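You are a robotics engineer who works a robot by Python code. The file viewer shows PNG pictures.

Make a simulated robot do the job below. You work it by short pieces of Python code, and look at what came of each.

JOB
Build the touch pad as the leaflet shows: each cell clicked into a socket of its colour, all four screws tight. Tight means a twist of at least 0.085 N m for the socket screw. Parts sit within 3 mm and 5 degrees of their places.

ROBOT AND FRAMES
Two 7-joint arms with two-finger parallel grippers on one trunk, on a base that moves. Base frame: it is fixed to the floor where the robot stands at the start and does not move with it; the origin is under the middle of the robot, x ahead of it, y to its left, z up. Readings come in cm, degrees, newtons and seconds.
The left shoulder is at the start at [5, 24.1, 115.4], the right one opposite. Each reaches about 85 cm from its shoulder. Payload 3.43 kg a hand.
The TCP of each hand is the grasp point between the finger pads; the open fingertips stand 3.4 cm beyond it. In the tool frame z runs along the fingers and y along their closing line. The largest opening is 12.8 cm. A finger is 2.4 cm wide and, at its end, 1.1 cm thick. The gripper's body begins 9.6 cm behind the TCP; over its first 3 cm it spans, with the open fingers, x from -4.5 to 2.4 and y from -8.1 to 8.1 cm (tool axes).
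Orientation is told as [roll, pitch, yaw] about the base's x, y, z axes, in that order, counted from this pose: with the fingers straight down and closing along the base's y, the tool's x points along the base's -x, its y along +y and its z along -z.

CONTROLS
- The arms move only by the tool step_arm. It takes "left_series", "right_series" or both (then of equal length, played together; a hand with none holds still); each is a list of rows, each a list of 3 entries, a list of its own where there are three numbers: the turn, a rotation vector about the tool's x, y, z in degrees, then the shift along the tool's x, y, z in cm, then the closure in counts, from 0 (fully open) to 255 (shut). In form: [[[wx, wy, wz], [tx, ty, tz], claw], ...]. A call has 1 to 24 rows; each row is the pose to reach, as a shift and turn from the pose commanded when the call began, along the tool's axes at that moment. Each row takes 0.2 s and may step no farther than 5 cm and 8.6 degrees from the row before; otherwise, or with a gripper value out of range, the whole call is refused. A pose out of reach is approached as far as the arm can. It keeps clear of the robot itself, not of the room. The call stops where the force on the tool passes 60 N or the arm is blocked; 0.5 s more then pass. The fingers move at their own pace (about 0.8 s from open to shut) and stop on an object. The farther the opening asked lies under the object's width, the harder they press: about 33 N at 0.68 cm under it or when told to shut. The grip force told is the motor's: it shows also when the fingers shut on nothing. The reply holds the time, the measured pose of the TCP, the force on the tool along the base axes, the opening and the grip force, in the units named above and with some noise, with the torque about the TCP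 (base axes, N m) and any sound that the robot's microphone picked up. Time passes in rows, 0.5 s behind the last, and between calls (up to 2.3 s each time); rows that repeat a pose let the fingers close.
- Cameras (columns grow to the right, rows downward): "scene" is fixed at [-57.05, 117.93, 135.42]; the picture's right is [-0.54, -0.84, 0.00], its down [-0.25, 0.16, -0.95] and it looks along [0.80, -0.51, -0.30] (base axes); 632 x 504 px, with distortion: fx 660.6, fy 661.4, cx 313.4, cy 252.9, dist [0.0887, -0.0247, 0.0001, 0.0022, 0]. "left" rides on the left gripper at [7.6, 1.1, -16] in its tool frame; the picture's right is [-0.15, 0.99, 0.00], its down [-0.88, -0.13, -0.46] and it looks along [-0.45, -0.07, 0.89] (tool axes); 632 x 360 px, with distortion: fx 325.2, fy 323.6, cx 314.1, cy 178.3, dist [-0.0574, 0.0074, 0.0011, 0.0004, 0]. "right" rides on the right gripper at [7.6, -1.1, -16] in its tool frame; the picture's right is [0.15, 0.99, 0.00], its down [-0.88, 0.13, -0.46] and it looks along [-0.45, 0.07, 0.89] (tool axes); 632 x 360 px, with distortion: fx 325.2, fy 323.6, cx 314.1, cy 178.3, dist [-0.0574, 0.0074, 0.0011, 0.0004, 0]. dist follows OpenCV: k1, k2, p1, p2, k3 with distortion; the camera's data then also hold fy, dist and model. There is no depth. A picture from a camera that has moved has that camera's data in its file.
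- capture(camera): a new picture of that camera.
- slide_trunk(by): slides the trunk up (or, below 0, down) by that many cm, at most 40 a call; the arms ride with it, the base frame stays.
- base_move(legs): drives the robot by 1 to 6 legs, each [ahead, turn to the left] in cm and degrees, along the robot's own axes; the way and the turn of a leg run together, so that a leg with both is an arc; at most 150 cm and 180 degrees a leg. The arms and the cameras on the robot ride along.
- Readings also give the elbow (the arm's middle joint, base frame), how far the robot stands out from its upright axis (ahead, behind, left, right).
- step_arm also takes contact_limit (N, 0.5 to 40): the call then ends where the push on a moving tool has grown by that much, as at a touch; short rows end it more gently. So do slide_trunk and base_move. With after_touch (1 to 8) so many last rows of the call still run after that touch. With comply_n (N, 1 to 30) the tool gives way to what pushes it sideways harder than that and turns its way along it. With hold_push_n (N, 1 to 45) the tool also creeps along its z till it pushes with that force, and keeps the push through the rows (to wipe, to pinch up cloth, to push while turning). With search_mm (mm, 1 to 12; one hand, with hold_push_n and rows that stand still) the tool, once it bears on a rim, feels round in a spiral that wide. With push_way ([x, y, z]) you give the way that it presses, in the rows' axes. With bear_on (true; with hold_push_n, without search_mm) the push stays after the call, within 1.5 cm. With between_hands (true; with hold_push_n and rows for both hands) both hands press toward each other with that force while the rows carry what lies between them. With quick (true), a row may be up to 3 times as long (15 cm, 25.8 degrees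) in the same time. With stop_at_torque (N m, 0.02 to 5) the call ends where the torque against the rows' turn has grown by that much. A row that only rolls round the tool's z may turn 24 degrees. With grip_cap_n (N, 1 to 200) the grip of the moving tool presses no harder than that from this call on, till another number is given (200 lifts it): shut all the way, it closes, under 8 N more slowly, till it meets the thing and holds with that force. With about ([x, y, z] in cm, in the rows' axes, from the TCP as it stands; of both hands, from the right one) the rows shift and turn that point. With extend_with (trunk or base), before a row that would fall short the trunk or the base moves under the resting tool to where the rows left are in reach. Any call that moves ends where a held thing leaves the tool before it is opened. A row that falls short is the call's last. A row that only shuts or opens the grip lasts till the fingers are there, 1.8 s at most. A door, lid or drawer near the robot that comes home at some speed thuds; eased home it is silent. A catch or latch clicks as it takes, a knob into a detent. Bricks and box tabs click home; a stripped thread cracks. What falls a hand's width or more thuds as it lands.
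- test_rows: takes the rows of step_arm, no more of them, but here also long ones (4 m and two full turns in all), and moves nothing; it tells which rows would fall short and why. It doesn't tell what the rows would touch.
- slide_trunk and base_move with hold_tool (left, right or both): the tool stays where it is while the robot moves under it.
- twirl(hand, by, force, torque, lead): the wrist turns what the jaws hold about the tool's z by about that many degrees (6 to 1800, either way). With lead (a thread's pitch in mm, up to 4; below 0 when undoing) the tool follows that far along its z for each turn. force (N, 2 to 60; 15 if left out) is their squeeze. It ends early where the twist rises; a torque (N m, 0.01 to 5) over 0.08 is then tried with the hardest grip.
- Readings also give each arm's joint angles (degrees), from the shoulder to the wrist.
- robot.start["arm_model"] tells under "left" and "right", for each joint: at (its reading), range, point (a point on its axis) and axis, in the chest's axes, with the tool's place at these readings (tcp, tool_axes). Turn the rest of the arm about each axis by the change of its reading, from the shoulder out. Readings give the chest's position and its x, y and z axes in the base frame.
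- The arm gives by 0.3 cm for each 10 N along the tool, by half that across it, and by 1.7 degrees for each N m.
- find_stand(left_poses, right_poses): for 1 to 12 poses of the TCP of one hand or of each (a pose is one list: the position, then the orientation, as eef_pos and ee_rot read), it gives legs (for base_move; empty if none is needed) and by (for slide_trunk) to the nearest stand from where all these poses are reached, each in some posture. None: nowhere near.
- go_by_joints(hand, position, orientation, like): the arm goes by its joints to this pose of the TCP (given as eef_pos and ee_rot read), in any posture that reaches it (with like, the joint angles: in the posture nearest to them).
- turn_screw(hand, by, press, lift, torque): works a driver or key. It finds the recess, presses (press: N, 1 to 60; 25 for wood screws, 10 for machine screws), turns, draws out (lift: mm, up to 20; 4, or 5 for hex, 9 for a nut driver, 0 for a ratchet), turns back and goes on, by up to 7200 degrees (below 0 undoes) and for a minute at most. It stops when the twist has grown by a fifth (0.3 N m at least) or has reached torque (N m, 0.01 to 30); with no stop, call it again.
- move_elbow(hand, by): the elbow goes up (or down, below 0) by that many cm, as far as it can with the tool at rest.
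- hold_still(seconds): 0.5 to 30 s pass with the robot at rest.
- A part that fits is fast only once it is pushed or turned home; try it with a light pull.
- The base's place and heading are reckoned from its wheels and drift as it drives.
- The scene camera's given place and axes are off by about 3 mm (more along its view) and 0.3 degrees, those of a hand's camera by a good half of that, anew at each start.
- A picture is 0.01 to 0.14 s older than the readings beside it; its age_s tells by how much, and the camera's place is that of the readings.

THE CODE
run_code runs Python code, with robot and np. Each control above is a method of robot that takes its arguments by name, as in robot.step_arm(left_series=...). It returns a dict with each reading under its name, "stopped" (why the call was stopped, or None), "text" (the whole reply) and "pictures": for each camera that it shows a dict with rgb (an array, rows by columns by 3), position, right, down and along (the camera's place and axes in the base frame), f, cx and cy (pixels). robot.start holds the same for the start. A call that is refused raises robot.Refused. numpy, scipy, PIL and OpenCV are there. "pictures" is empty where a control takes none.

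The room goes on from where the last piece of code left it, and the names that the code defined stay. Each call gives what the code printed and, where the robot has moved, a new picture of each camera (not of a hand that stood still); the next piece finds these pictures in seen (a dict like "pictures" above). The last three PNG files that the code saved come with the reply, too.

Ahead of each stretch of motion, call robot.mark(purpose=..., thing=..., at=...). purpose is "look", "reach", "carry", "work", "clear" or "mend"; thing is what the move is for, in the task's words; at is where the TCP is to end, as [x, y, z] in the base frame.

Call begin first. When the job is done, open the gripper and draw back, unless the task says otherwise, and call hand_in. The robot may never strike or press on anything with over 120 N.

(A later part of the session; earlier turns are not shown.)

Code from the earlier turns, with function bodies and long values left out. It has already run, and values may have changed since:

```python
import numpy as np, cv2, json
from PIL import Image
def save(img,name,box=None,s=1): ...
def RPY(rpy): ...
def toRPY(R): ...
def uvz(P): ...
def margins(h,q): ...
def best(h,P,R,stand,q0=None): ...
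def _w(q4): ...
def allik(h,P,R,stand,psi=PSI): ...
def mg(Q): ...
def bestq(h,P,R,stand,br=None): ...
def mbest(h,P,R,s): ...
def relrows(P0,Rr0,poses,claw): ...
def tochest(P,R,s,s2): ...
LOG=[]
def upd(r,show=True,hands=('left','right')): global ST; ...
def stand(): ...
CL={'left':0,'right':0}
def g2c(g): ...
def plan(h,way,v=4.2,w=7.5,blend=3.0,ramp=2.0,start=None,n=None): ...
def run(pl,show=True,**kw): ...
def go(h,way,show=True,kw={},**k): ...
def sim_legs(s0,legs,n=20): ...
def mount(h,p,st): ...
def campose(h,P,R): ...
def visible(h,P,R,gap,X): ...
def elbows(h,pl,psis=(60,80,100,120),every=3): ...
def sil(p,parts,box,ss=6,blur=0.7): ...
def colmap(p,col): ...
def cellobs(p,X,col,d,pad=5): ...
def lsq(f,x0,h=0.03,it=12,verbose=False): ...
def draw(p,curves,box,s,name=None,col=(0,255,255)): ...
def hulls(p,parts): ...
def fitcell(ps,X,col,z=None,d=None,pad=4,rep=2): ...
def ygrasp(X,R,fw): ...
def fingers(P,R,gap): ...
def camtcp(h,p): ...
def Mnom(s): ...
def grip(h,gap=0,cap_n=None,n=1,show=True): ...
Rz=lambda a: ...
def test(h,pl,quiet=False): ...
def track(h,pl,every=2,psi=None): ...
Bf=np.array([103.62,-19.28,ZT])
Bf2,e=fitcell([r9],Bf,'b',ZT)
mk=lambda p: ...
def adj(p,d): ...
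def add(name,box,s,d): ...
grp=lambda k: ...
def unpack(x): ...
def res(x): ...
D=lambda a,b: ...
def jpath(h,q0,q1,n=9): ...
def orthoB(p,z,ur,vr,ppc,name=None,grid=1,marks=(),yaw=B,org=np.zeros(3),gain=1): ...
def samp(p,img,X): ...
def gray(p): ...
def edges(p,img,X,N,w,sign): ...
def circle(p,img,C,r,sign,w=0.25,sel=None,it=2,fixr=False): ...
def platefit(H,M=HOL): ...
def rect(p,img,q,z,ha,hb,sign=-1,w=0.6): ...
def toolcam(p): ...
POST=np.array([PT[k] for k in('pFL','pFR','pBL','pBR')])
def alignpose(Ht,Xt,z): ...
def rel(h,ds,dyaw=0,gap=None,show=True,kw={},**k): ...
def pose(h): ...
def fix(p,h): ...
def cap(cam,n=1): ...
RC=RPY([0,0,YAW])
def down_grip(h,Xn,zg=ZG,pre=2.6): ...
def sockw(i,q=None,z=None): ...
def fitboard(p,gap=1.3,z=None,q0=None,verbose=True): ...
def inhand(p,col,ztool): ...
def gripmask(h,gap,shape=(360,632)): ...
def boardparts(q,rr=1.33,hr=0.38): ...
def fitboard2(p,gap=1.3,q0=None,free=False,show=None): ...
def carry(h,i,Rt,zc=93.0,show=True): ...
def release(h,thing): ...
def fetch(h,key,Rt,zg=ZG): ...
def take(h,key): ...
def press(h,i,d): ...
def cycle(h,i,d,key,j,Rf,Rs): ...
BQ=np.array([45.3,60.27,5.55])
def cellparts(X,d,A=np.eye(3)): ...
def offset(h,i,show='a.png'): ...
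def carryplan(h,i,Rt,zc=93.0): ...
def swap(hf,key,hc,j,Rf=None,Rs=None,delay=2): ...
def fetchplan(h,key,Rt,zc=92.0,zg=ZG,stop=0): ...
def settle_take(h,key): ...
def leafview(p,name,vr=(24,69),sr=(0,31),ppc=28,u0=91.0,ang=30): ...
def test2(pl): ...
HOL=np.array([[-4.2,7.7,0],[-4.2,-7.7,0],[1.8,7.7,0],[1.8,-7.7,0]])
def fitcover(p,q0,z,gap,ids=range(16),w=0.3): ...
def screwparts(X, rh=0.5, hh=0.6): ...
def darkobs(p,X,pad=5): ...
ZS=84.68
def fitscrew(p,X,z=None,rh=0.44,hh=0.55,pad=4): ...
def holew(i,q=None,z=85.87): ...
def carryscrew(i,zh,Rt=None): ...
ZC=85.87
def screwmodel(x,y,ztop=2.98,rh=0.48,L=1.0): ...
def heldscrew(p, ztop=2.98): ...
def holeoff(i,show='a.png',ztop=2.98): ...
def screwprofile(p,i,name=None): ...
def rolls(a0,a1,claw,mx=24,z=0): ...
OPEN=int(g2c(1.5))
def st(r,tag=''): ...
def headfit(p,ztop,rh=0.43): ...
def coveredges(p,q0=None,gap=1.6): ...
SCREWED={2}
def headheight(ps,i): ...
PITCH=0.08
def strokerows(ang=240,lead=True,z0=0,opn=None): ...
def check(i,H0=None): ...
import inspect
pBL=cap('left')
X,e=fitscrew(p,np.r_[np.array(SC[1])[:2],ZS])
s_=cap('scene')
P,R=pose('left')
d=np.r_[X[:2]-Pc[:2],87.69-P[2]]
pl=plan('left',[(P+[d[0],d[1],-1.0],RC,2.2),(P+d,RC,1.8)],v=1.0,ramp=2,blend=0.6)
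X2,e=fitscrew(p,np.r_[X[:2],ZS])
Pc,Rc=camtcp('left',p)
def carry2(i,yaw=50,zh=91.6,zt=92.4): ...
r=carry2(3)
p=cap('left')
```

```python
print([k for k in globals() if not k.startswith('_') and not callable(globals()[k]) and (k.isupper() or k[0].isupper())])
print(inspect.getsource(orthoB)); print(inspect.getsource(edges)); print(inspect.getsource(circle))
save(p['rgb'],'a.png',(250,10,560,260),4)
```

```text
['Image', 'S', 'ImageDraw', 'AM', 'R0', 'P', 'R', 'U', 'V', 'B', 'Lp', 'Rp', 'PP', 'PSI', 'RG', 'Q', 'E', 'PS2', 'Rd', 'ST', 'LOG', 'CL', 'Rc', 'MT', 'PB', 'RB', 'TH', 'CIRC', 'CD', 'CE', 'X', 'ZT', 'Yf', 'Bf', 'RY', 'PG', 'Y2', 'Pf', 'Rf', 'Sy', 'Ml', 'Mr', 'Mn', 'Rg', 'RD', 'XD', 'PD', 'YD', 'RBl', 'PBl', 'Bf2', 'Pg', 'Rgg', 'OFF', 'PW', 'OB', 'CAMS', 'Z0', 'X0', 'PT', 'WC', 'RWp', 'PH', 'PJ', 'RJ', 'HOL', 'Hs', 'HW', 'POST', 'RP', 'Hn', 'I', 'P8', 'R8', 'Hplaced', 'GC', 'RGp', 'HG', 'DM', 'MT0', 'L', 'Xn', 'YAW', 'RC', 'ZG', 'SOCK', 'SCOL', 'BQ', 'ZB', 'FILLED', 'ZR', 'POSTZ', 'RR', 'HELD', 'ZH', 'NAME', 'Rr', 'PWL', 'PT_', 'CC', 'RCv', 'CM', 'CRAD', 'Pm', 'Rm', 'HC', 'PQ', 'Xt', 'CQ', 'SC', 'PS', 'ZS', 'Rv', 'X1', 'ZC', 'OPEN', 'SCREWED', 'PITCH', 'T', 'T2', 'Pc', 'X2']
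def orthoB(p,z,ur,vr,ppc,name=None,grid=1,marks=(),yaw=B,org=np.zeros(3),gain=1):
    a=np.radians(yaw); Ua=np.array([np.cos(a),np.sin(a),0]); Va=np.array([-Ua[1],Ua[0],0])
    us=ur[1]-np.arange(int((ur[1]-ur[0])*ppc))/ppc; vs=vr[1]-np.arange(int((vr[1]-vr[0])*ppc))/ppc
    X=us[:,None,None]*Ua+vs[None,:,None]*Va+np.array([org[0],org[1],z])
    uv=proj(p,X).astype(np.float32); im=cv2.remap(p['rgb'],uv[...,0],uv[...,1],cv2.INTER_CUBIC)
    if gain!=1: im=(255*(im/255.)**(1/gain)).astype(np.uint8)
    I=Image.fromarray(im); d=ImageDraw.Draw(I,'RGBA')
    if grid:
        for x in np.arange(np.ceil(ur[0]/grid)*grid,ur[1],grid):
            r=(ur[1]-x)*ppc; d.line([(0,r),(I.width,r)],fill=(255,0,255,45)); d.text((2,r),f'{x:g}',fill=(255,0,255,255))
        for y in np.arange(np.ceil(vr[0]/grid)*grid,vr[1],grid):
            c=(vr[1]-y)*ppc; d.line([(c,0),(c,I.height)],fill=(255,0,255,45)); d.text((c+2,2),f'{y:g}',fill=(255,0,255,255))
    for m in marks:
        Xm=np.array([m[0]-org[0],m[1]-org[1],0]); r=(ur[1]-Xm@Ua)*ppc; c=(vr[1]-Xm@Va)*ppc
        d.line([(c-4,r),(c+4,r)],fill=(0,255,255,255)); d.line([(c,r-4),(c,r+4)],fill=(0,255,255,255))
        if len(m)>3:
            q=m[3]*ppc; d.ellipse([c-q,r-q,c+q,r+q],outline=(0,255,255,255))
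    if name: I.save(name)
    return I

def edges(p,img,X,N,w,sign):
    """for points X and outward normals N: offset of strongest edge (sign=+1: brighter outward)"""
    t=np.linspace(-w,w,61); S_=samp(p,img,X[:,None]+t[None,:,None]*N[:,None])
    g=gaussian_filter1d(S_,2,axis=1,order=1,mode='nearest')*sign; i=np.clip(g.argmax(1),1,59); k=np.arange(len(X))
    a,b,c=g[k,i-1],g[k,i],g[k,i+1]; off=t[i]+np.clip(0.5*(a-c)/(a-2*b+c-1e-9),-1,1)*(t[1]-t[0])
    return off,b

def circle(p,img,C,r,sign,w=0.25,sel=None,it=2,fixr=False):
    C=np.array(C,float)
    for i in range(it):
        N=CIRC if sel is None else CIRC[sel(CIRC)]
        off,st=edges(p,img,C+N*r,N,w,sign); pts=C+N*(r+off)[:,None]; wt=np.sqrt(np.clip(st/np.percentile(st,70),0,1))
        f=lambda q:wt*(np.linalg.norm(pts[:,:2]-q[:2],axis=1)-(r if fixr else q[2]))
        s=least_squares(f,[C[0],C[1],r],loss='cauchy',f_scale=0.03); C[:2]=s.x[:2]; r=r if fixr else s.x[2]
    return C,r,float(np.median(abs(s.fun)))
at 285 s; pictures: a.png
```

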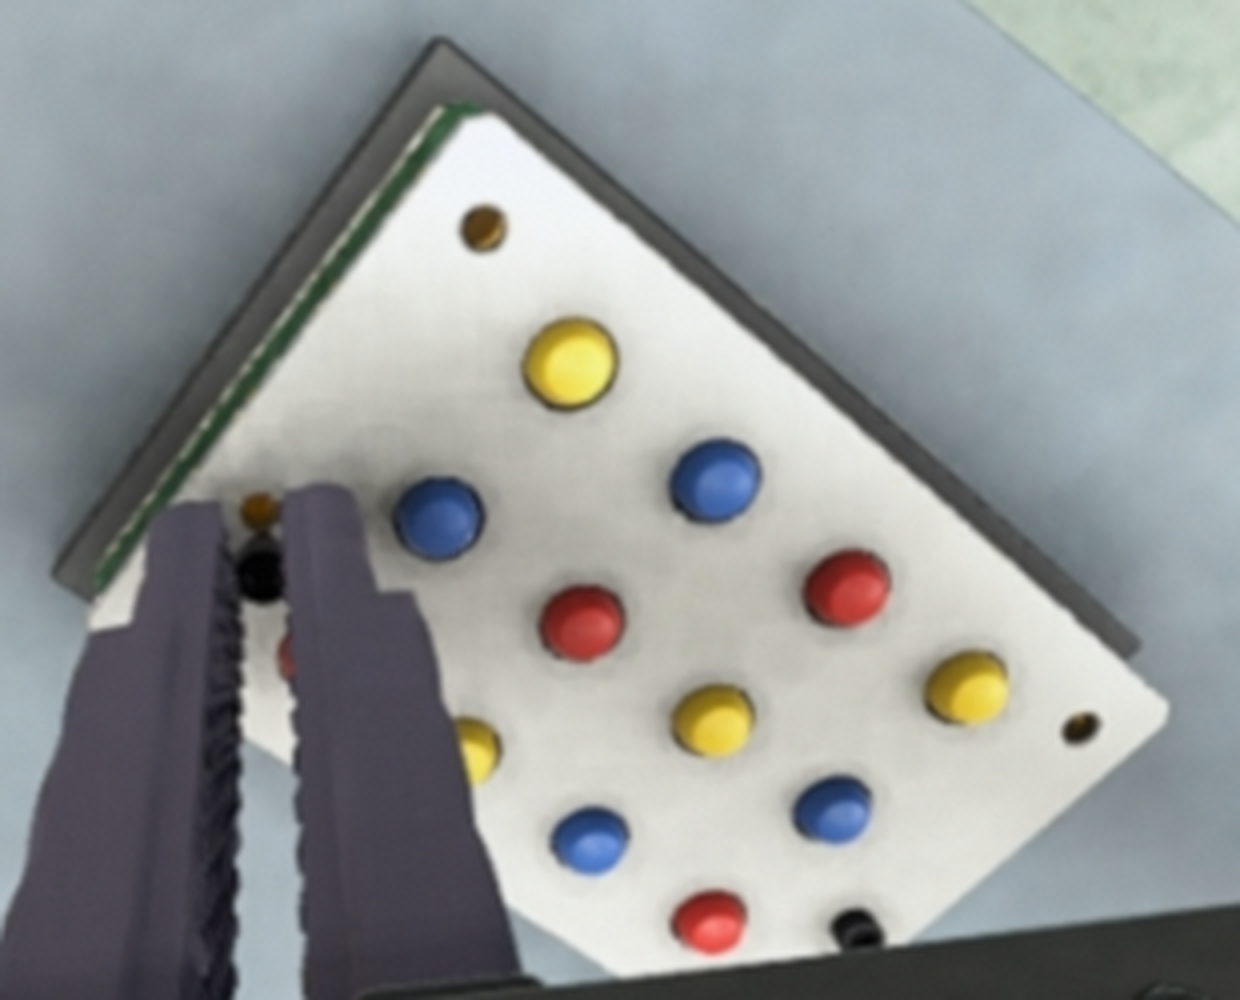

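```python
x,_,_,_=coveredges(p); print(x,p['position'])
ims=[]
for i in (1,3,0):
    C=Rz(x[2])@HOL[i]+[x[0],x[1],ZC]; dl=((C-p['position'])/(p['position'][2]-ZC))@Rz(x[2]); print(i,C,'parallax of post top',-dl[:2]*0.4)
    ims.append(np.array(orthoB(p,ZC,(-.6,.6),(-.6,.6),300,None,0.2,marks=[(C[0],C[1],0,0.37)],yaw=x[2],org=C,gain=1.5)))
Image.fromarray(np.hstack(ims)).save('a.png')
print(Bf,Bf2,BQ,POST)
```

```text
[45.35 60.55  5.32  1.  ] [ 42.05  47.71 107.43]
1 [41.88 52.49 85.87] parallax of post top [-0.01 -0.09]
3 [47.85 53.05 85.87] parallax of post top [-0.12 -0.09]
0 [40.45 67.82 85.87] parallax of post top [-0.01 -0.37]
[103.62 -19.28  82.25] [103.72 -19.29  82.25] [45.3  60.27  5.55] [[40.22 67.56 85.47]
 [41.64 52.27 85.47]
 [46.16 68.13 85.47]
 [47.62 52.82 85.47]]
at 285 s; pictures: a.png
```

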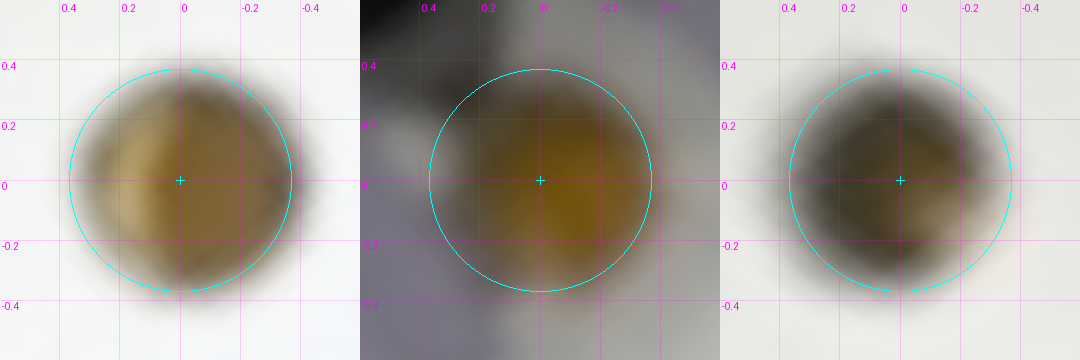

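```python
P0=pose('left')[0]
r=rel('left',[[-0.105,-0.11,-0.55],[-0.105,-0.11,-2.0]],kw=dict(contact_limit=3),v=0.3,ramp=1,blend=0.2)
print(pose('left')[0]-P0)
SCREWED.add(3)
p,X,x=check(3); save(p['rgb'],'a.png',(260,100,380,190),8)
```

```text
t 287.4 stopped: stopped in row 7 (left hand): the force on the tool changed by as much as was asked; the commanded pose now lies on the row's line, as far along as the tool got ["left joints allow a turn about the tool's z of: [290.0, -50.0]", 'stops so far: 1', "stopped in row 7 (left hand): the force on the tool changed by as much as was asked; the commanded pose now lies on the row's line, as far along as the tool got"] base [17.19, 34.57, 18.7] chest [17.13, 34.43, 115.49]
  left [47.64, 52.48, 90.09] [0.2, 0.0, 49.9] F [-1.5, 0.2, 0.4] T [0.0, -0.01, -0.02] gap 0.78 24.7 q [78, 28, -81, 119, 82, -98, 121] elb [ 51.  71. 110.]
[-0.16 -0.45 -1.5 ]
  cover [45.29 60.34  5.4   1.  ] tips over cover 0.73 by reading 0.8 inhand [-0.21 -0.01] loc [0.32 0.21] H None
at 287 s; pictures: scene, left, a.png
```

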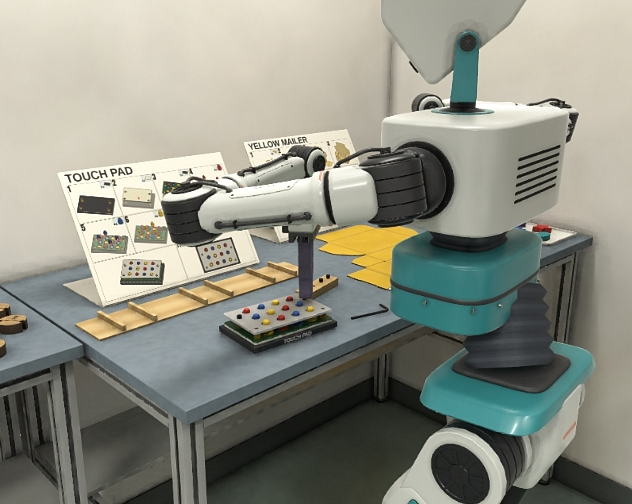

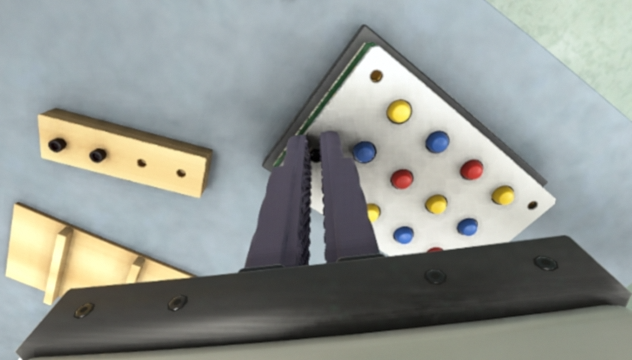

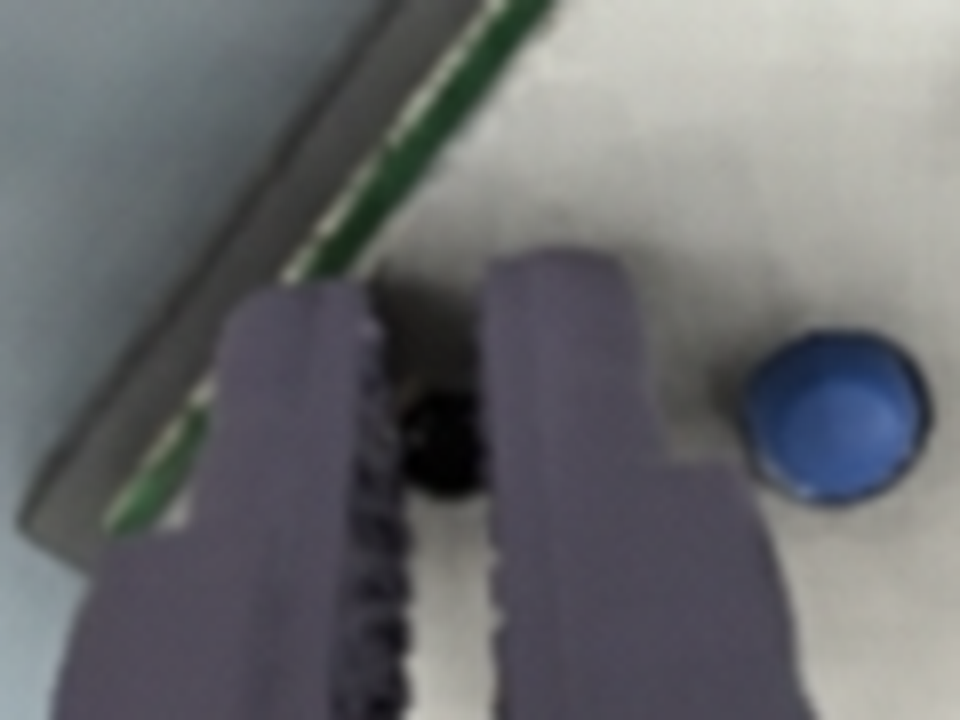

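```python
robot.mark(purpose='work',thing='screw',at=list(pose('left')[0]))
rows=rolls(0,240,255)
for r_ in rows: r_[1][2]=0.05+PITCH*r_[0][2]/360
try:
    r=robot.step_arm(left_series=rows,about=[-0.16,-0.02,0],stop_at_torque=0.2,grip_cap_n=15)
    st(r,'turn'); p,X,x=check(3,[-0.02,-0.07]); save(p['rgb'],'a.png',(260,100,380,190),8)
except robot.Refused as e: print('refused',e)
```

```text
turn t 290.1 [48.18 52.64 89.94] [  0.28   0.22 170.31] F [3.1, -0.3, 0.1] T [0.02, -0.07, -0.01] gap 0.77 25.0 q [85, 29, -88, 119, 86, -91, -119] []
  cover [45.53 60.14  5.24  1.  ] tips over cover 0.63 by reading 0.67 inhand [-0.2  -0.03] loc [-0.44  0.18] H 1.15
at 290 s; pictures: scene, left, a.png
```

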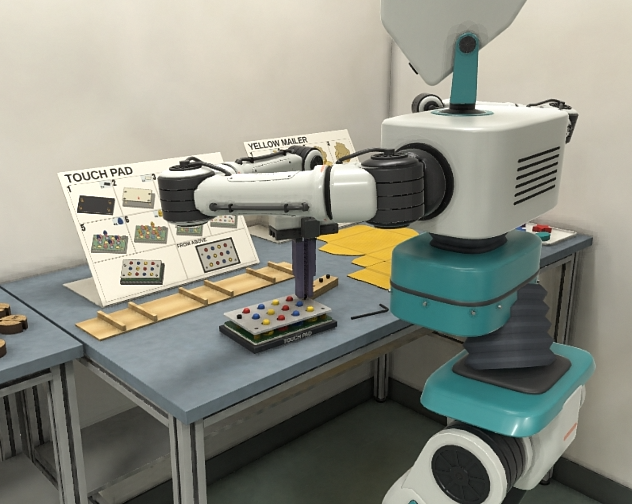

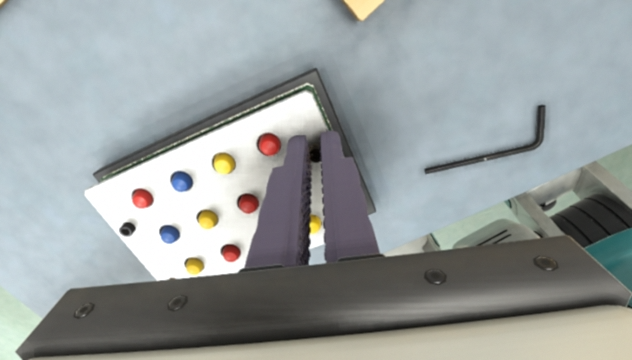

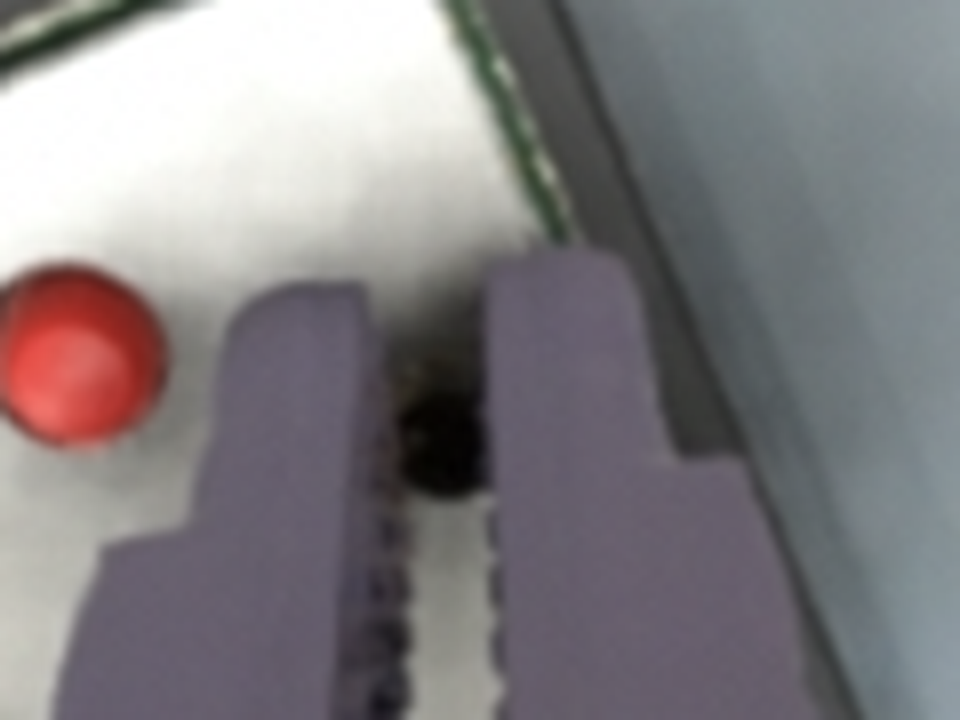

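```python
b=rolls(0,-240,OPEN)
for r_ in b:
    f=min(1,-r_[0][2]/120); r_[1]=[-0.17*f,-0.02*f,0.15*f]
rows=[[[0,0,0],[0,0,0],OPEN]]+b
try:
    r=robot.step_arm(left_series=rows,grip_cap_n=15)
except robot.Refused as e:
    print('refused',e); r=None
if r:
    CL['left']=OPEN; st(r,'back'); p,X,x=check(3,[-0.03,-0.04]); save(p['rgb'],'a.png',(260,100,380,190),8)
```

```text
back t 293.1 [47.71 52.74 89.72] [ 0.09  0.09 50.36] F [0.4, 1.5, 0.5] T [0.04, -0.01, 0.0] gap 1.5 0.0 q [77, 28, -80, 119, 82, -99, 121] []
  cover [45.26 60.29  5.3   1.  ] tips over cover 0.5 by reading 0.45 inhand [-0.08 -0.07] loc [0.31 0.18] H 0.96
at 293 s; pictures: scene, left, a.png
```

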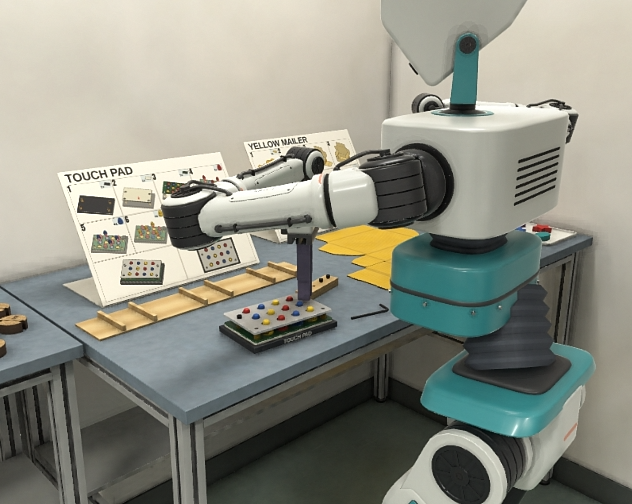

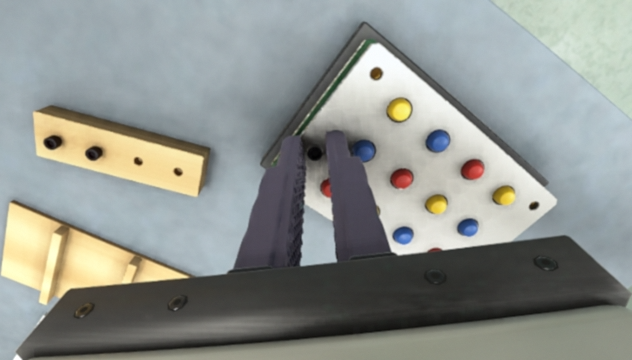

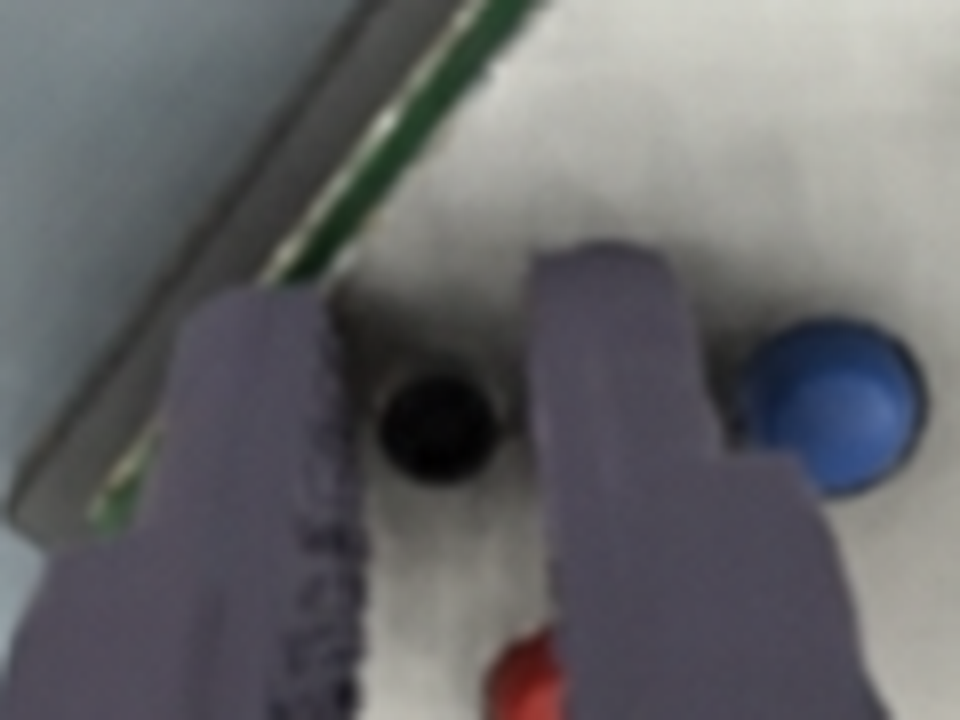

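```python
H0={2:[-0.1,-0.07],3:[-0.03,-0.04]}
def strokes(i,n,ang=240,tq=0.15,opn=None,z0=0,xy=(0,0)):
    for k in range(n):
        rows=strokerows(ang,True,z0 if k==0 else 0,opn)
        if k==0:
            for r_ in rows: r_[1][0]+=xy[0]; r_[1][1]+=xy[1]
        r=robot.step_arm(left_series=rows,stop_at_torque=tq); st(r,f'stroke{k}')
        p,X,x=check(i,H0[i])
        if r['stopped']: CL['left']=255; break
        CL['left']=rows[-1][2]
    save(p['rgb'],'a.png',(260,100,380,190),8); return r
r=strokes(3,3)
```

```text
stroke0 t 299.2 [47.7  52.76 89.81] [-0.06  0.22 50.36] F [0.5, -0.8, -0.2] T [-0.01, -0.01, -0.02] gap 1.53 0.0 q [76, 28, -80, 119, 81, -99, 121] []
  cover [45.19 60.39  5.3   1.  ] tips over cover 0.51 by reading 0.54 inhand [ 0.   -0.07] loc [0.29 0.12] H 0.85
stroke1 t 305.4 [47.81 52.78 89.72] [ 0.21  0.17 50.24] F [-0.3, 0.1, 0.2] T [-0.03, -0.02, 0.01] gap 1.51 0.0 q [76, 28, -80, 119, 81, -98, 120] []
  cover [45.2  60.4   5.31  1.  ] tips over cover 0.4 by reading 0.45 inhand [ 0.  -0.1] loc [0.27 0.1 ] H 0.78
stroke2 t 311.5 [47.87 52.78 89.64] [ 0.02 -0.1  50.3 ] F [-0.8, 0.0, 0.4] T [-0.04, -0.01, 0.02] gap 1.54 0.1 q [77, 28, -81, 119, 81, -98, 121] []
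  cover [45.29 60.32  5.35  1.  ] tips over cover 0.37 by reading 0.37 inhand [ 0.01 -0.01] loc [0.24 0.08] H 0.69
at 312 s; pictures: scene, a.png
```

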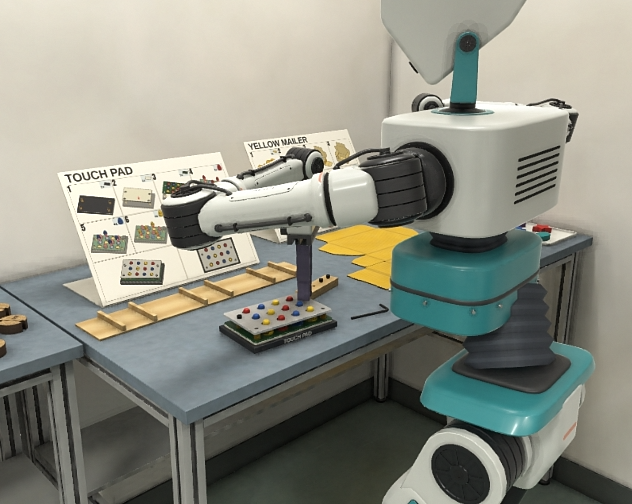

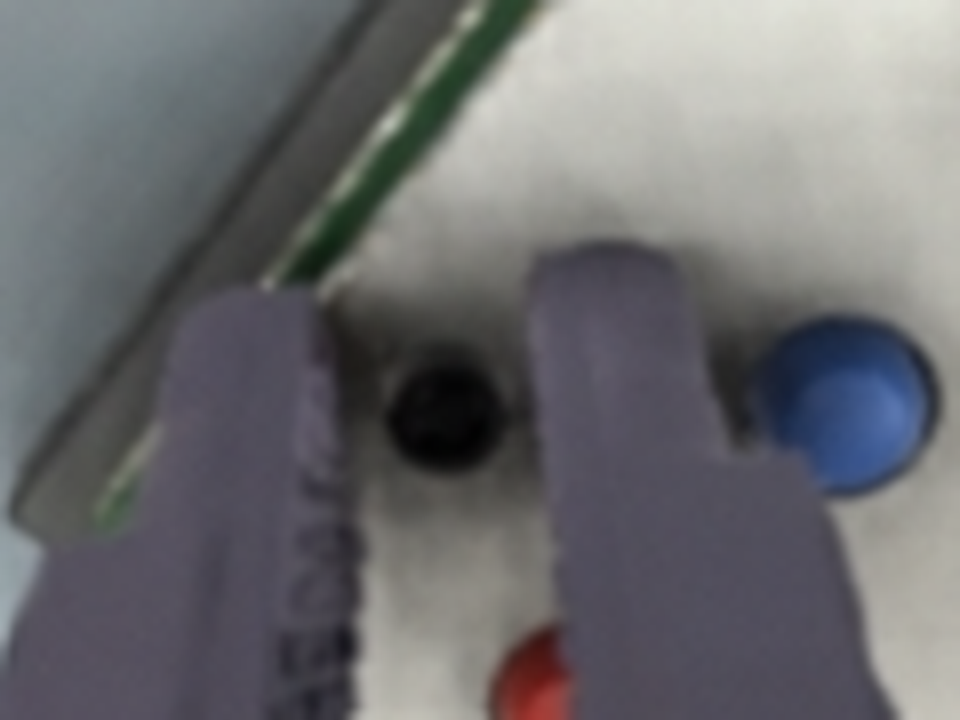

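```python
ims=[]; p=cap('left')
for pp,i in ((pBL,0),(p,1),(p,0)):
    x,_,_,_=coveredges(pp)
    C=Rz(x[2])@HOL[i]+[x[0],x[1],ZC]; C,_,_=circle(pp,gray(pp),C,0.37,1,0.2,fixr=True); dl=((C-pp['position'])/(pp['position'][2]-ZC))@Rz(x[2]); print(i,C,'parallax of post top',-dl[:2]*0.4)
    C2=C+Rz(x[2])@np.r_[-dl[:2]*0.4,0]
    ims.append(np.array(orthoB(pp,ZC,(-.6,.6),(-.6,.6),300,None,0.2,marks=[(C[0],C[1],0,0.37),(C2[0],C2[1],0,0.28)],yaw=x[2],org=C,gain=1.8)))
Image.fromarray(np.hstack(ims)).save('a.png')
```

```text
0 [40.32 67.61 85.87] parallax of post top [0.07 0.15]
1 [41.84 52.25 85.87] parallax of post top [-0.  -0.1]
0 [40.4  67.57 85.87] parallax of post top [-0.   -0.41]
at 312 s; pictures: a.png
```

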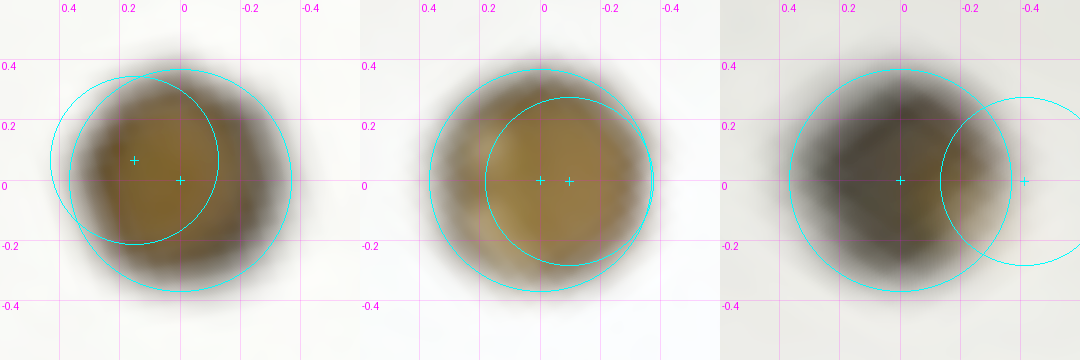

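```python
r=strokes(3,3,tq=0.11,z0=0.12)
print(r['text'])
```

```text
stroke0 t 317.2 [47.84 52.82 89.48] [ 0.01 -0.06 50.25] F [0.2, -0.4, 0.4] T [0.0, -0.02, 0.0] gap 1.48 0.0 q [77, 28, -81, 119, 81, -98, 121] []
  cover [45.27 60.44  5.42  1.  ] tips over cover 0.28 by reading 0.21 inhand [-0.02 -0.01] loc [0.23 0.07] H 0.66
stroke1 t 323.0 [47.83 52.88 89.51] [ 0.14 -0.04 50.18] F [0.0, -0.1, 0.1] T [0.0, -0.01, 0.02] gap 1.48 0.0 q [77, 28, -81, 119, 81, -98, 121] []
  cover [45.32 60.48  5.55  1.  ] tips over cover 0.17 by reading 0.24 inhand [-0.05 -0.07] loc [0.19 0.05] H 0.56
stroke2 t 330.6 [47.85 52.71 89.41] [ 0.06  0.02 50.18] F [-0.3, -0.5, 0.5] T [-0.02, 0.0, 0.01] gap 1.52 0.0 q [77, 28, -81, 119, 81, -98, 120] []
  cover [45.39 60.45  5.23  0.99] tips over cover 0.08 by reading 0.14 inhand [-0.14 -0.03] loc [0.21 0.11] H 0.66
clock: 330.6
left_eef_pos: [47.86, 52.61, 89.38]
left_ee_rot: [0.1, 0.0, 50.1]
left_force: [-0.3, -0.5, 0.5]
left_ft_torque: [-0.02, 0.0, 0.01]
left_finger_gap: 1.52
left_grip_force: 0.0
left_joint angles: [76.8, 28.2, -81.4, 118.9, 81.0, -97.5, 120.5]
left_elbow: [36.26, 80.24, 109.68]
right_eef_pos: [59.62, 12.41, 97.05]
right_ee_rot: [-0.1, 0.0, -84.7]
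right_force: [-0.3, -0.2, 0.8]
right_ft_torque: [0.03, 0.03, 0.02]
right_finger_gap: 12.55
right_grip_force: 0.0
right_joint angles: [102.2, 82.4, -92.1, 127.6, -82.4, 97.0, -31.0]
right_elbow: [44.96, -13.4, 116.82]
left joints allow a turn about the tool's z of: [290.0, -50.0]
trunk travel left (down, up): [-32.6, 7.5]
robot x, y, heading: [17.19, 34.57, 18.7]
stands out: [41.2, 28.0, 43.0, 60.9]
chest position: [17.11, 34.47, 115.6]
chest axes: [[0.9464, 0.3231, -0.0001], [-0.3231, 0.9464, 0.0001], [0.0001, 0.0, 1.0]]
stops so far: 1
at 331 s; pictures: scene, a.png
```

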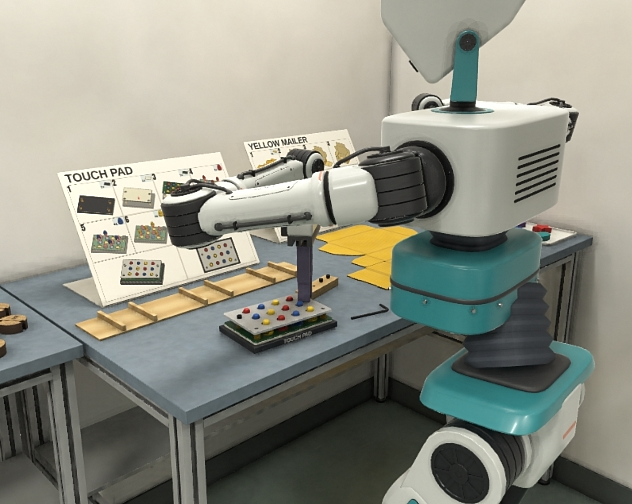

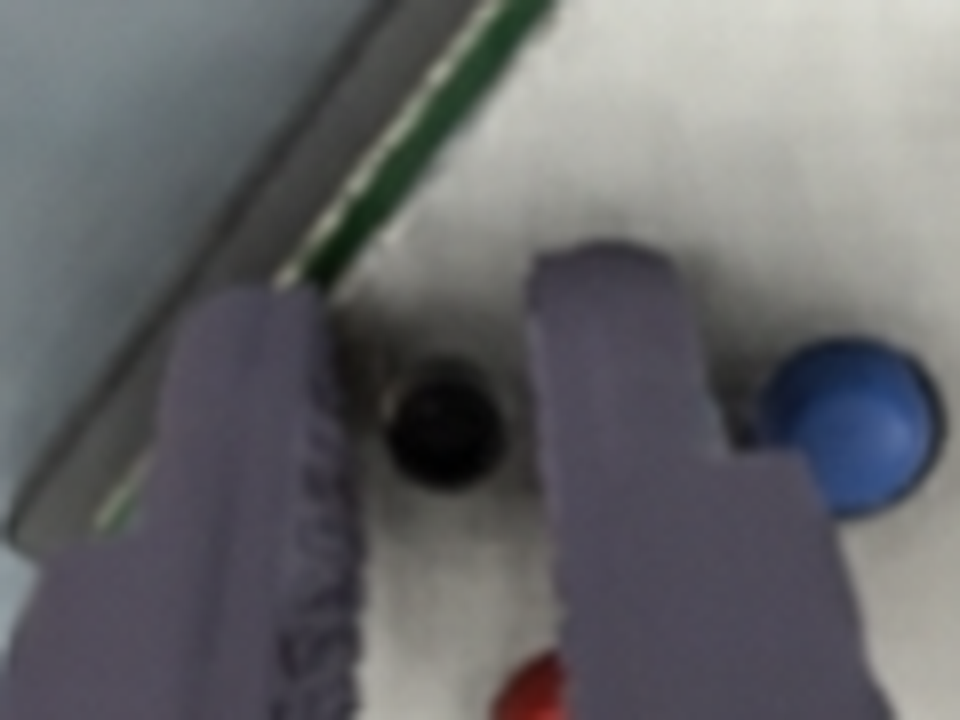

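```python
def tighten(ang=40,step=5,tq=0.2,first=True,shift=(0,0,0),capn=200):
    sh=list(map(float,shift))
    rows=([[[0,0,0],sh,255]]*2 if first else [])+[[[0,0,float(a)],sh,255] for a in np.arange(step,ang+.1,step)]
    rows+=[rows[-1]]*4
    r=robot.step_arm(left_series=rows,stop_at_torque=tq,grip_cap_n=capn); CL['left']=255; st(r,'tighten'); return r
r=tighten()
print([l for l in r['text'].split('\n') if 'mean' in l or 'sound' in l or 'heard' in l]); print(r.keys())
```

```text
tighten t 335.6 [47.78 52.76 89.38] [ 0.25  0.39 10.33] F [-1.3, 1.6, -0.3] T [0.02, 0.04, 0.06] gap 0.88 33.4 q [78, 28, -83, 119, 82, -97, 81] []
['left_mean force: [-2.3, 1.65, 0.37]', 'right_mean force: [0.13, -0.02, 0.0]']
dict_keys(['stopped', 'text', 'clock', 'left_eef_pos', 'left_ee_rot', 'left_force', 'left_mean force', 'left_ft_torque', 'left_finger_gap', 'left_grip_force', 'left_joint angles', 'left_elbow', 'right_eef_pos', 'right_ee_rot', 'right_force', 'right_mean force', 'right_ft_torque', 'right_finger_gap', 'right_grip_force', 'right_joint angles', 'right_elbow', "left joints allow a turn about the tool's z of", 'trunk travel left (down, up)', 'robot x, y, heading', 'stands out', 'chest position', 'chest axes', 'stops so far', 'pictures'])
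at 336 s; pictures: scene, left
```

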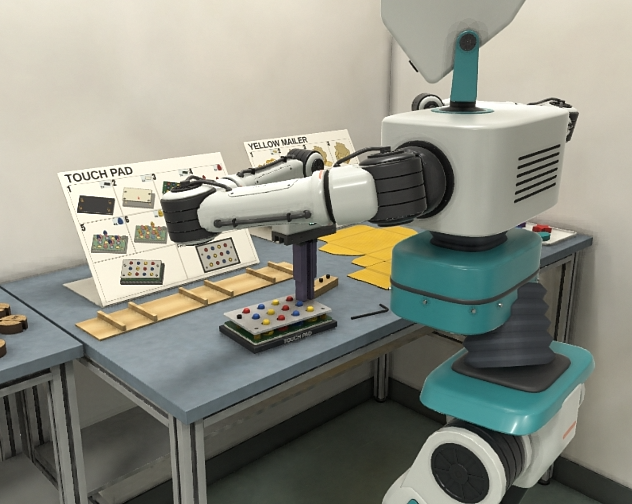

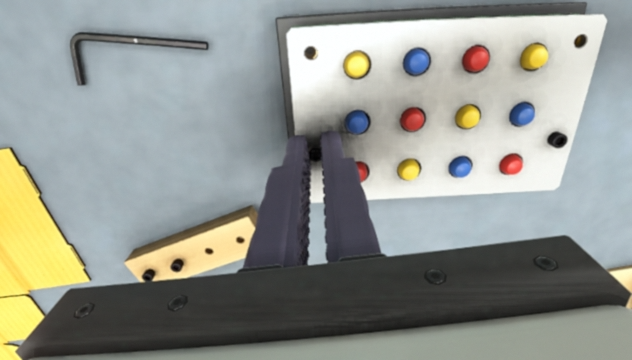

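```python
r=robot.twirl(hand='left',by=180,force=33,torque=0.13,lead=0.8); st(r,'twirl')
print([ (k,v) for k,v in r.items() if not k.startswith(('left_','right_','chest','pictures','text'))])
p,X,x=check(3,H0[3]); save(p['rgb'],'a.png',(260,100,380,190),8)
```

```text
twirl t 343.5 [47.88 52.63 89.45] [   0.13   -0.19 -169.77] F [-0.5, -0.3, 0.1] T [0.03, -0.02, 0.01] gap 1.57 0.0 q [77, 28, -81, 119, 81, -98, -100] ['fingers rolled: 180.0', 'strokes: 2']
[('stopped', None), ('clock', 343.5), ('trunk travel left (down, up)', [-32.6, 7.5]), ('robot x, y, heading', [17.19, 34.57, 18.7]), ('stands out', [44.8, 28.0, 43.0, 60.8]), ('stops so far', 1), ('fingers rolled', 180.0), ('strokes', 2)]
  cover [45.43 60.34  5.21  1.  ] tips over cover 0.14 by reading 0.18 inhand [ 0.01 -0.08] loc [-0.28 -0.06] H 0.61
at 344 s; pictures: scene, left, a.png
```

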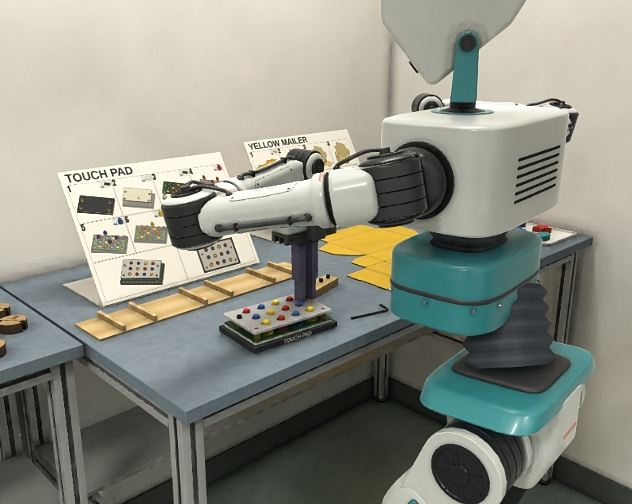

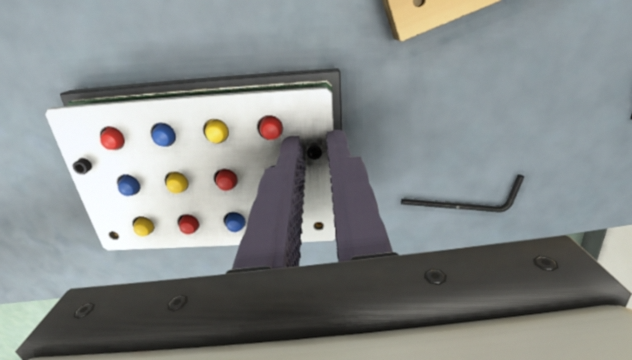

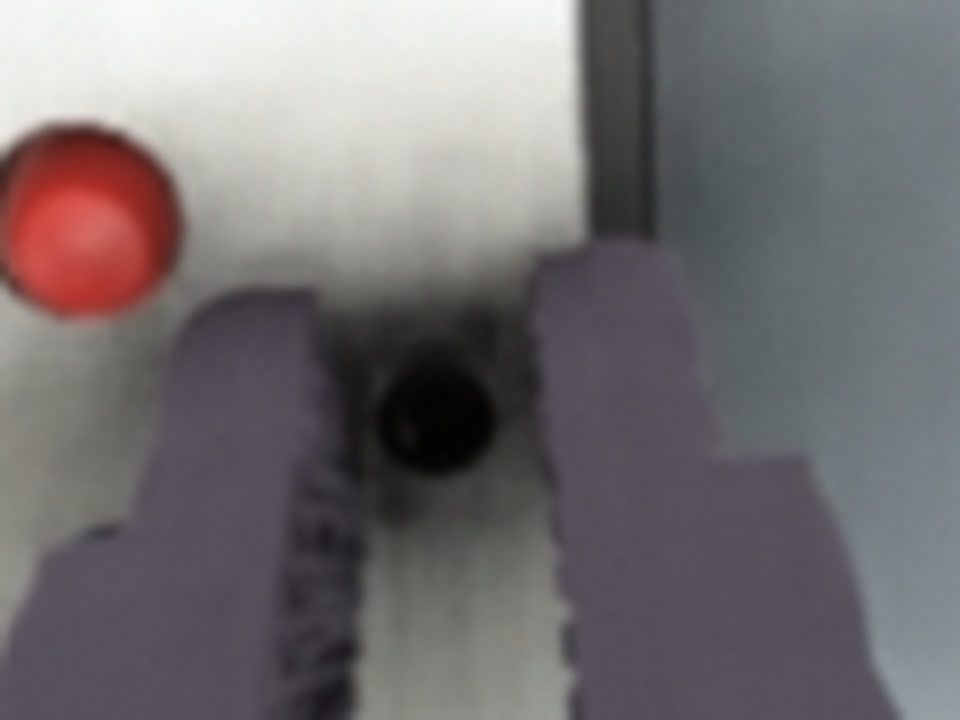

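```python
rows=rolls(0,-220,OPEN)
r=robot.step_arm(left_series=rows); CL['left']=OPEN; st(r,'back')
def strokes(i,n,ang=240,tq=0.15,opn=None,z0=0,xy=(0,0),lead=True):
    for k in range(n):
        rows=strokerows(ang,lead,z0 if k==0 else 0,opn)
        if k==0:
            for r_ in rows: r_[1][0]+=xy[0]; r_[1][1]+=xy[1]
        r=robot.step_arm(left_series=rows,stop_at_torque=tq); st(r,f'stroke{k}')
        p,X,x=check(i,H0[i])
        if r['stopped']: CL['left']=255; break
        CL['left']=rows[-1][2]
        if abs(x[2]-5.35)>1.0: print('pad turned'); break
    save(p['rgb'],'a.png',(260,100,380,190),8); return r
p,X,x=check(3,H0[3])
r=strokes(3,2,tq=0.12,lead=False)
```

```text
back t 346.1 [47.76 52.79 89.46] [-0.05  0.38 50.47] F [-0.2, 0.3, -0.9] T [0.01, 0.0, 0.01] gap 1.57 0.1 q [75, 28, -79, 119, 80, -100, 120] []
  cover [45.27 60.47  5.22  1.  ] tips over cover 0.16 by reading 0.19 inhand [-0.07 -0.03] loc [0.2  0.06] H 0.59
stroke0 t 347.9 [47.84 52.83 89.48] [ 0.14 -0.14 16.71] F [0.9, 0.9, -0.7] T [0.04, 0.01, 0.02] gap 0.84 33.2 q [76, 28, -81, 119, 80, -98, 87] ['stopped in row 4 (left hand): the torque grew by the amount asked; the commanded pose is now the measured one']
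  cover [45.47 60.53  5.18  0.99] tips over cover 0.14 by reading 0.21 inhand [-0.04 -0.07] loc [ 0.26 -0.08] H 0.68
at 348 s; pictures: scene, left, a.png
```

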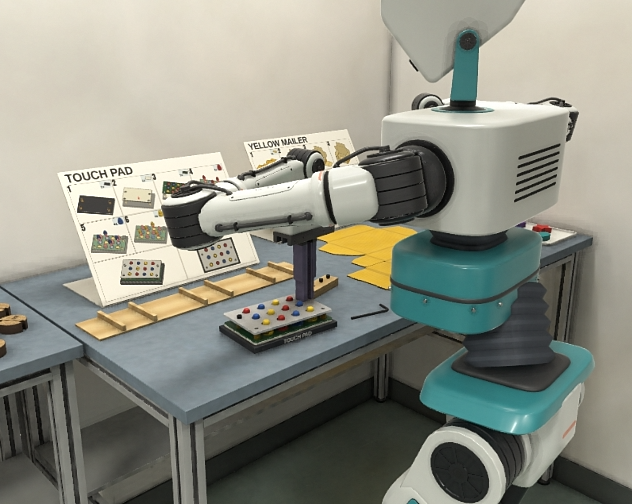

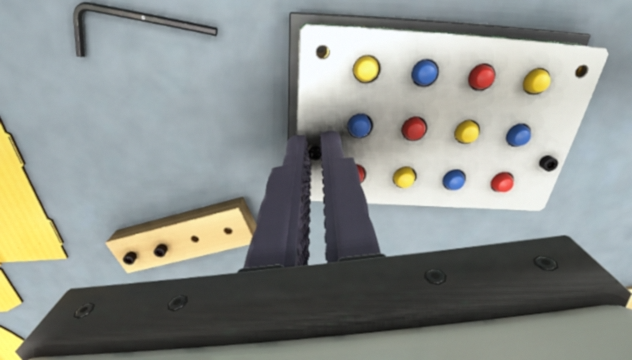

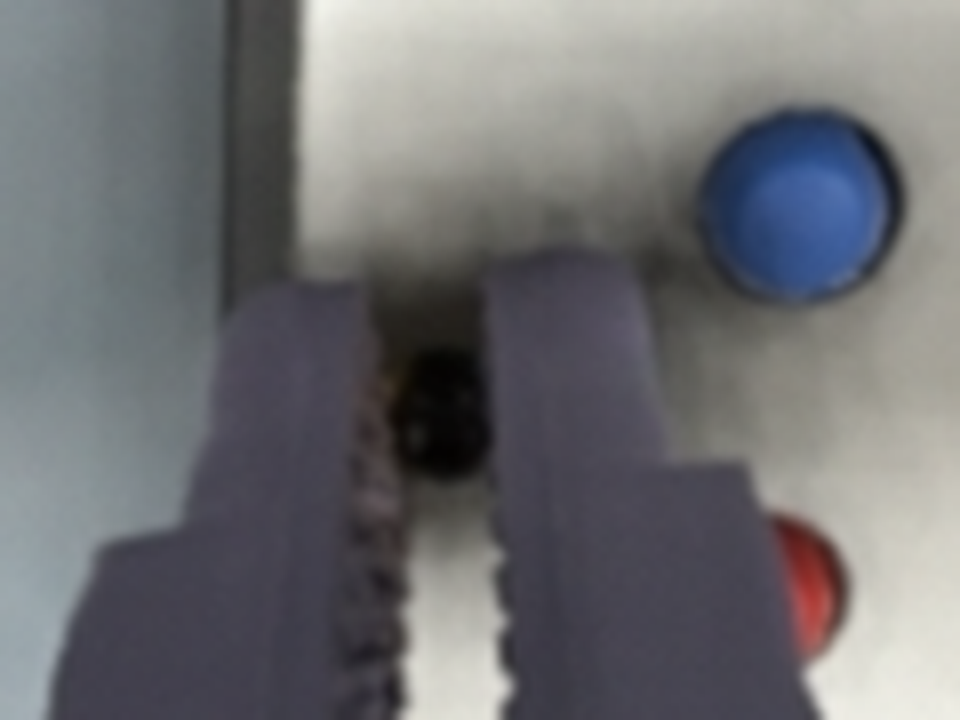

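```python
tz=np.array([l['left_ft_torque'] for l in LOG if 'left_ft_torque' in l and l['left_finger_gap']>1.3]); print('free noise',tz.mean(0).round(3),tz.std(0).round(3),len(tz))
def nudge(ang=18,n=3,tq=0.25,**kw):
    rows=[[[0,0,float(a)],[0,0,0],255] for a in np.linspace(0,ang,n+1)[1:]]
    r=robot.step_arm(left_series=rows,stop_at_torque=tq,**kw); st(r,'nudge'); return r
for k in range(3):
    r=nudge()
    if r['stopped']: break
for k in range(3):
    c=robot.capture(camera='left'); print(c.get('left_ft_torque'),c.get('clock'))
```

```text
free noise [-0.   -0.01  0.  ] [0.02 0.02 0.02] 82
nudge t 349.1 [47.77 52.79 89.46] [ 0.02 -0.01 -0.69] F [0.4, 0.5, 0.8] T [-0.01, -0.01, 0.15] gap 0.86 32.6 q [77, 28, -81, 119, 81, -98, 70] []
nudge t 350.0 [47.78 52.77 89.44] [  0.04  -0.   -18.87] F [0.3, 0.2, 0.6] T [-0.01, -0.01, 0.09] gap 0.86 33.0 q [77, 28, -82, 119, 81, -97, 52] []
nudge t 350.9 [47.76 52.74 89.47] [  0.05  -0.08 -36.74] F [0.1, -0.7, 0.3] T [0.04, -0.01, 0.06] gap 0.82 33.2 q [79, 29, -84, 119, 82, -96, 34] []
None None
None None
None None
at 351 s; pictures: scene, left
```

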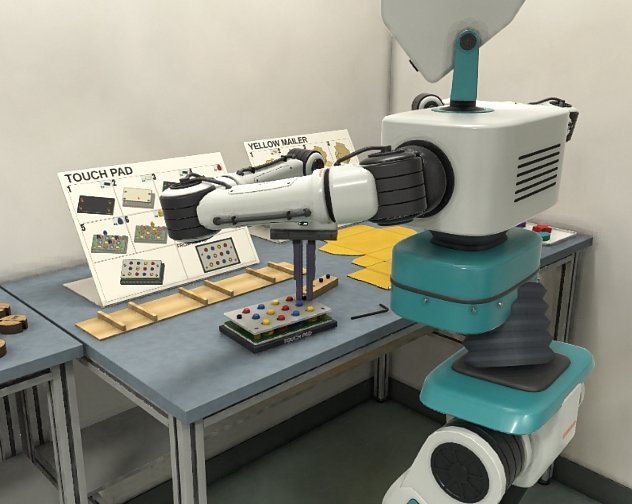

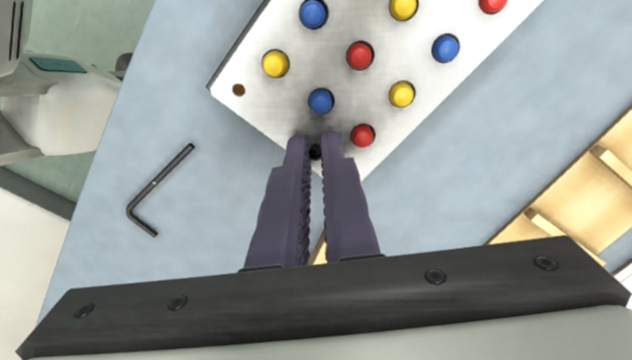

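```python
for k in range(7):
    r=nudge(8,1)
    if r['stopped']: break
```

```text
nudge t 351.4 [47.8  52.84 89.41] [  0.02  -0.05 -44.73] F [0.1, -0.4, 0.8] T [0.0, 0.05, 0.13] gap 0.83 33.4 q [79, 29, -84, 119, 82, -96, 26] []
nudge t 351.9 [47.8  52.75 89.5 ] [ -0.11  -0.06 -52.79] F [-0.3, -1.5, 0.6] T [0.01, 0.06, 0.09] gap 0.84 32.6 q [79, 29, -84, 119, 82, -95, 18] []
nudge t 352.5 [47.82 52.72 89.44] [ -0.06   0.07 -60.75] F [-0.9, 0.8, 0.2] T [-0.02, 0.0, 0.14] gap 0.9 33.1 q [79, 29, -84, 119, 82, -95, 10] []
nudge t 353.0 [47.85 52.74 89.47] [ -0.13  -0.02 -68.89] F [0.3, 0.2, 0.1] T [-0.01, -0.02, 0.11] gap 0.91 33.1 q [80, 29, -84, 119, 82, -95, 2] []
nudge t 353.5 [47.82 52.75 89.48] [ -0.13  -0.06 -76.84] F [0.5, 0.3, -0.3] T [0.01, 0.05, 0.07] gap 0.9 32.7 q [80, 29, -84, 119, 82, -95, -6] []
nudge t 354.1 [47.87 52.71 89.46] [ -0.17  -0.09 -84.68] F [0.9, 0.2, 0.5] T [0.0, 0.04, 0.01] gap 0.86 33.1 q [80, 29, -85, 119, 83, -95, -14] []
nudge t 354.6 [47.85 52.71 89.46] [ -0.12  -0.11 -92.87] F [0.4, 1.3, 0.8] T [0.02, -0.03, 0.07] gap 0.84 32.5 q [80, 29, -85, 119, 83, -94, -22] []
at 355 s; pictures: scene, left
```

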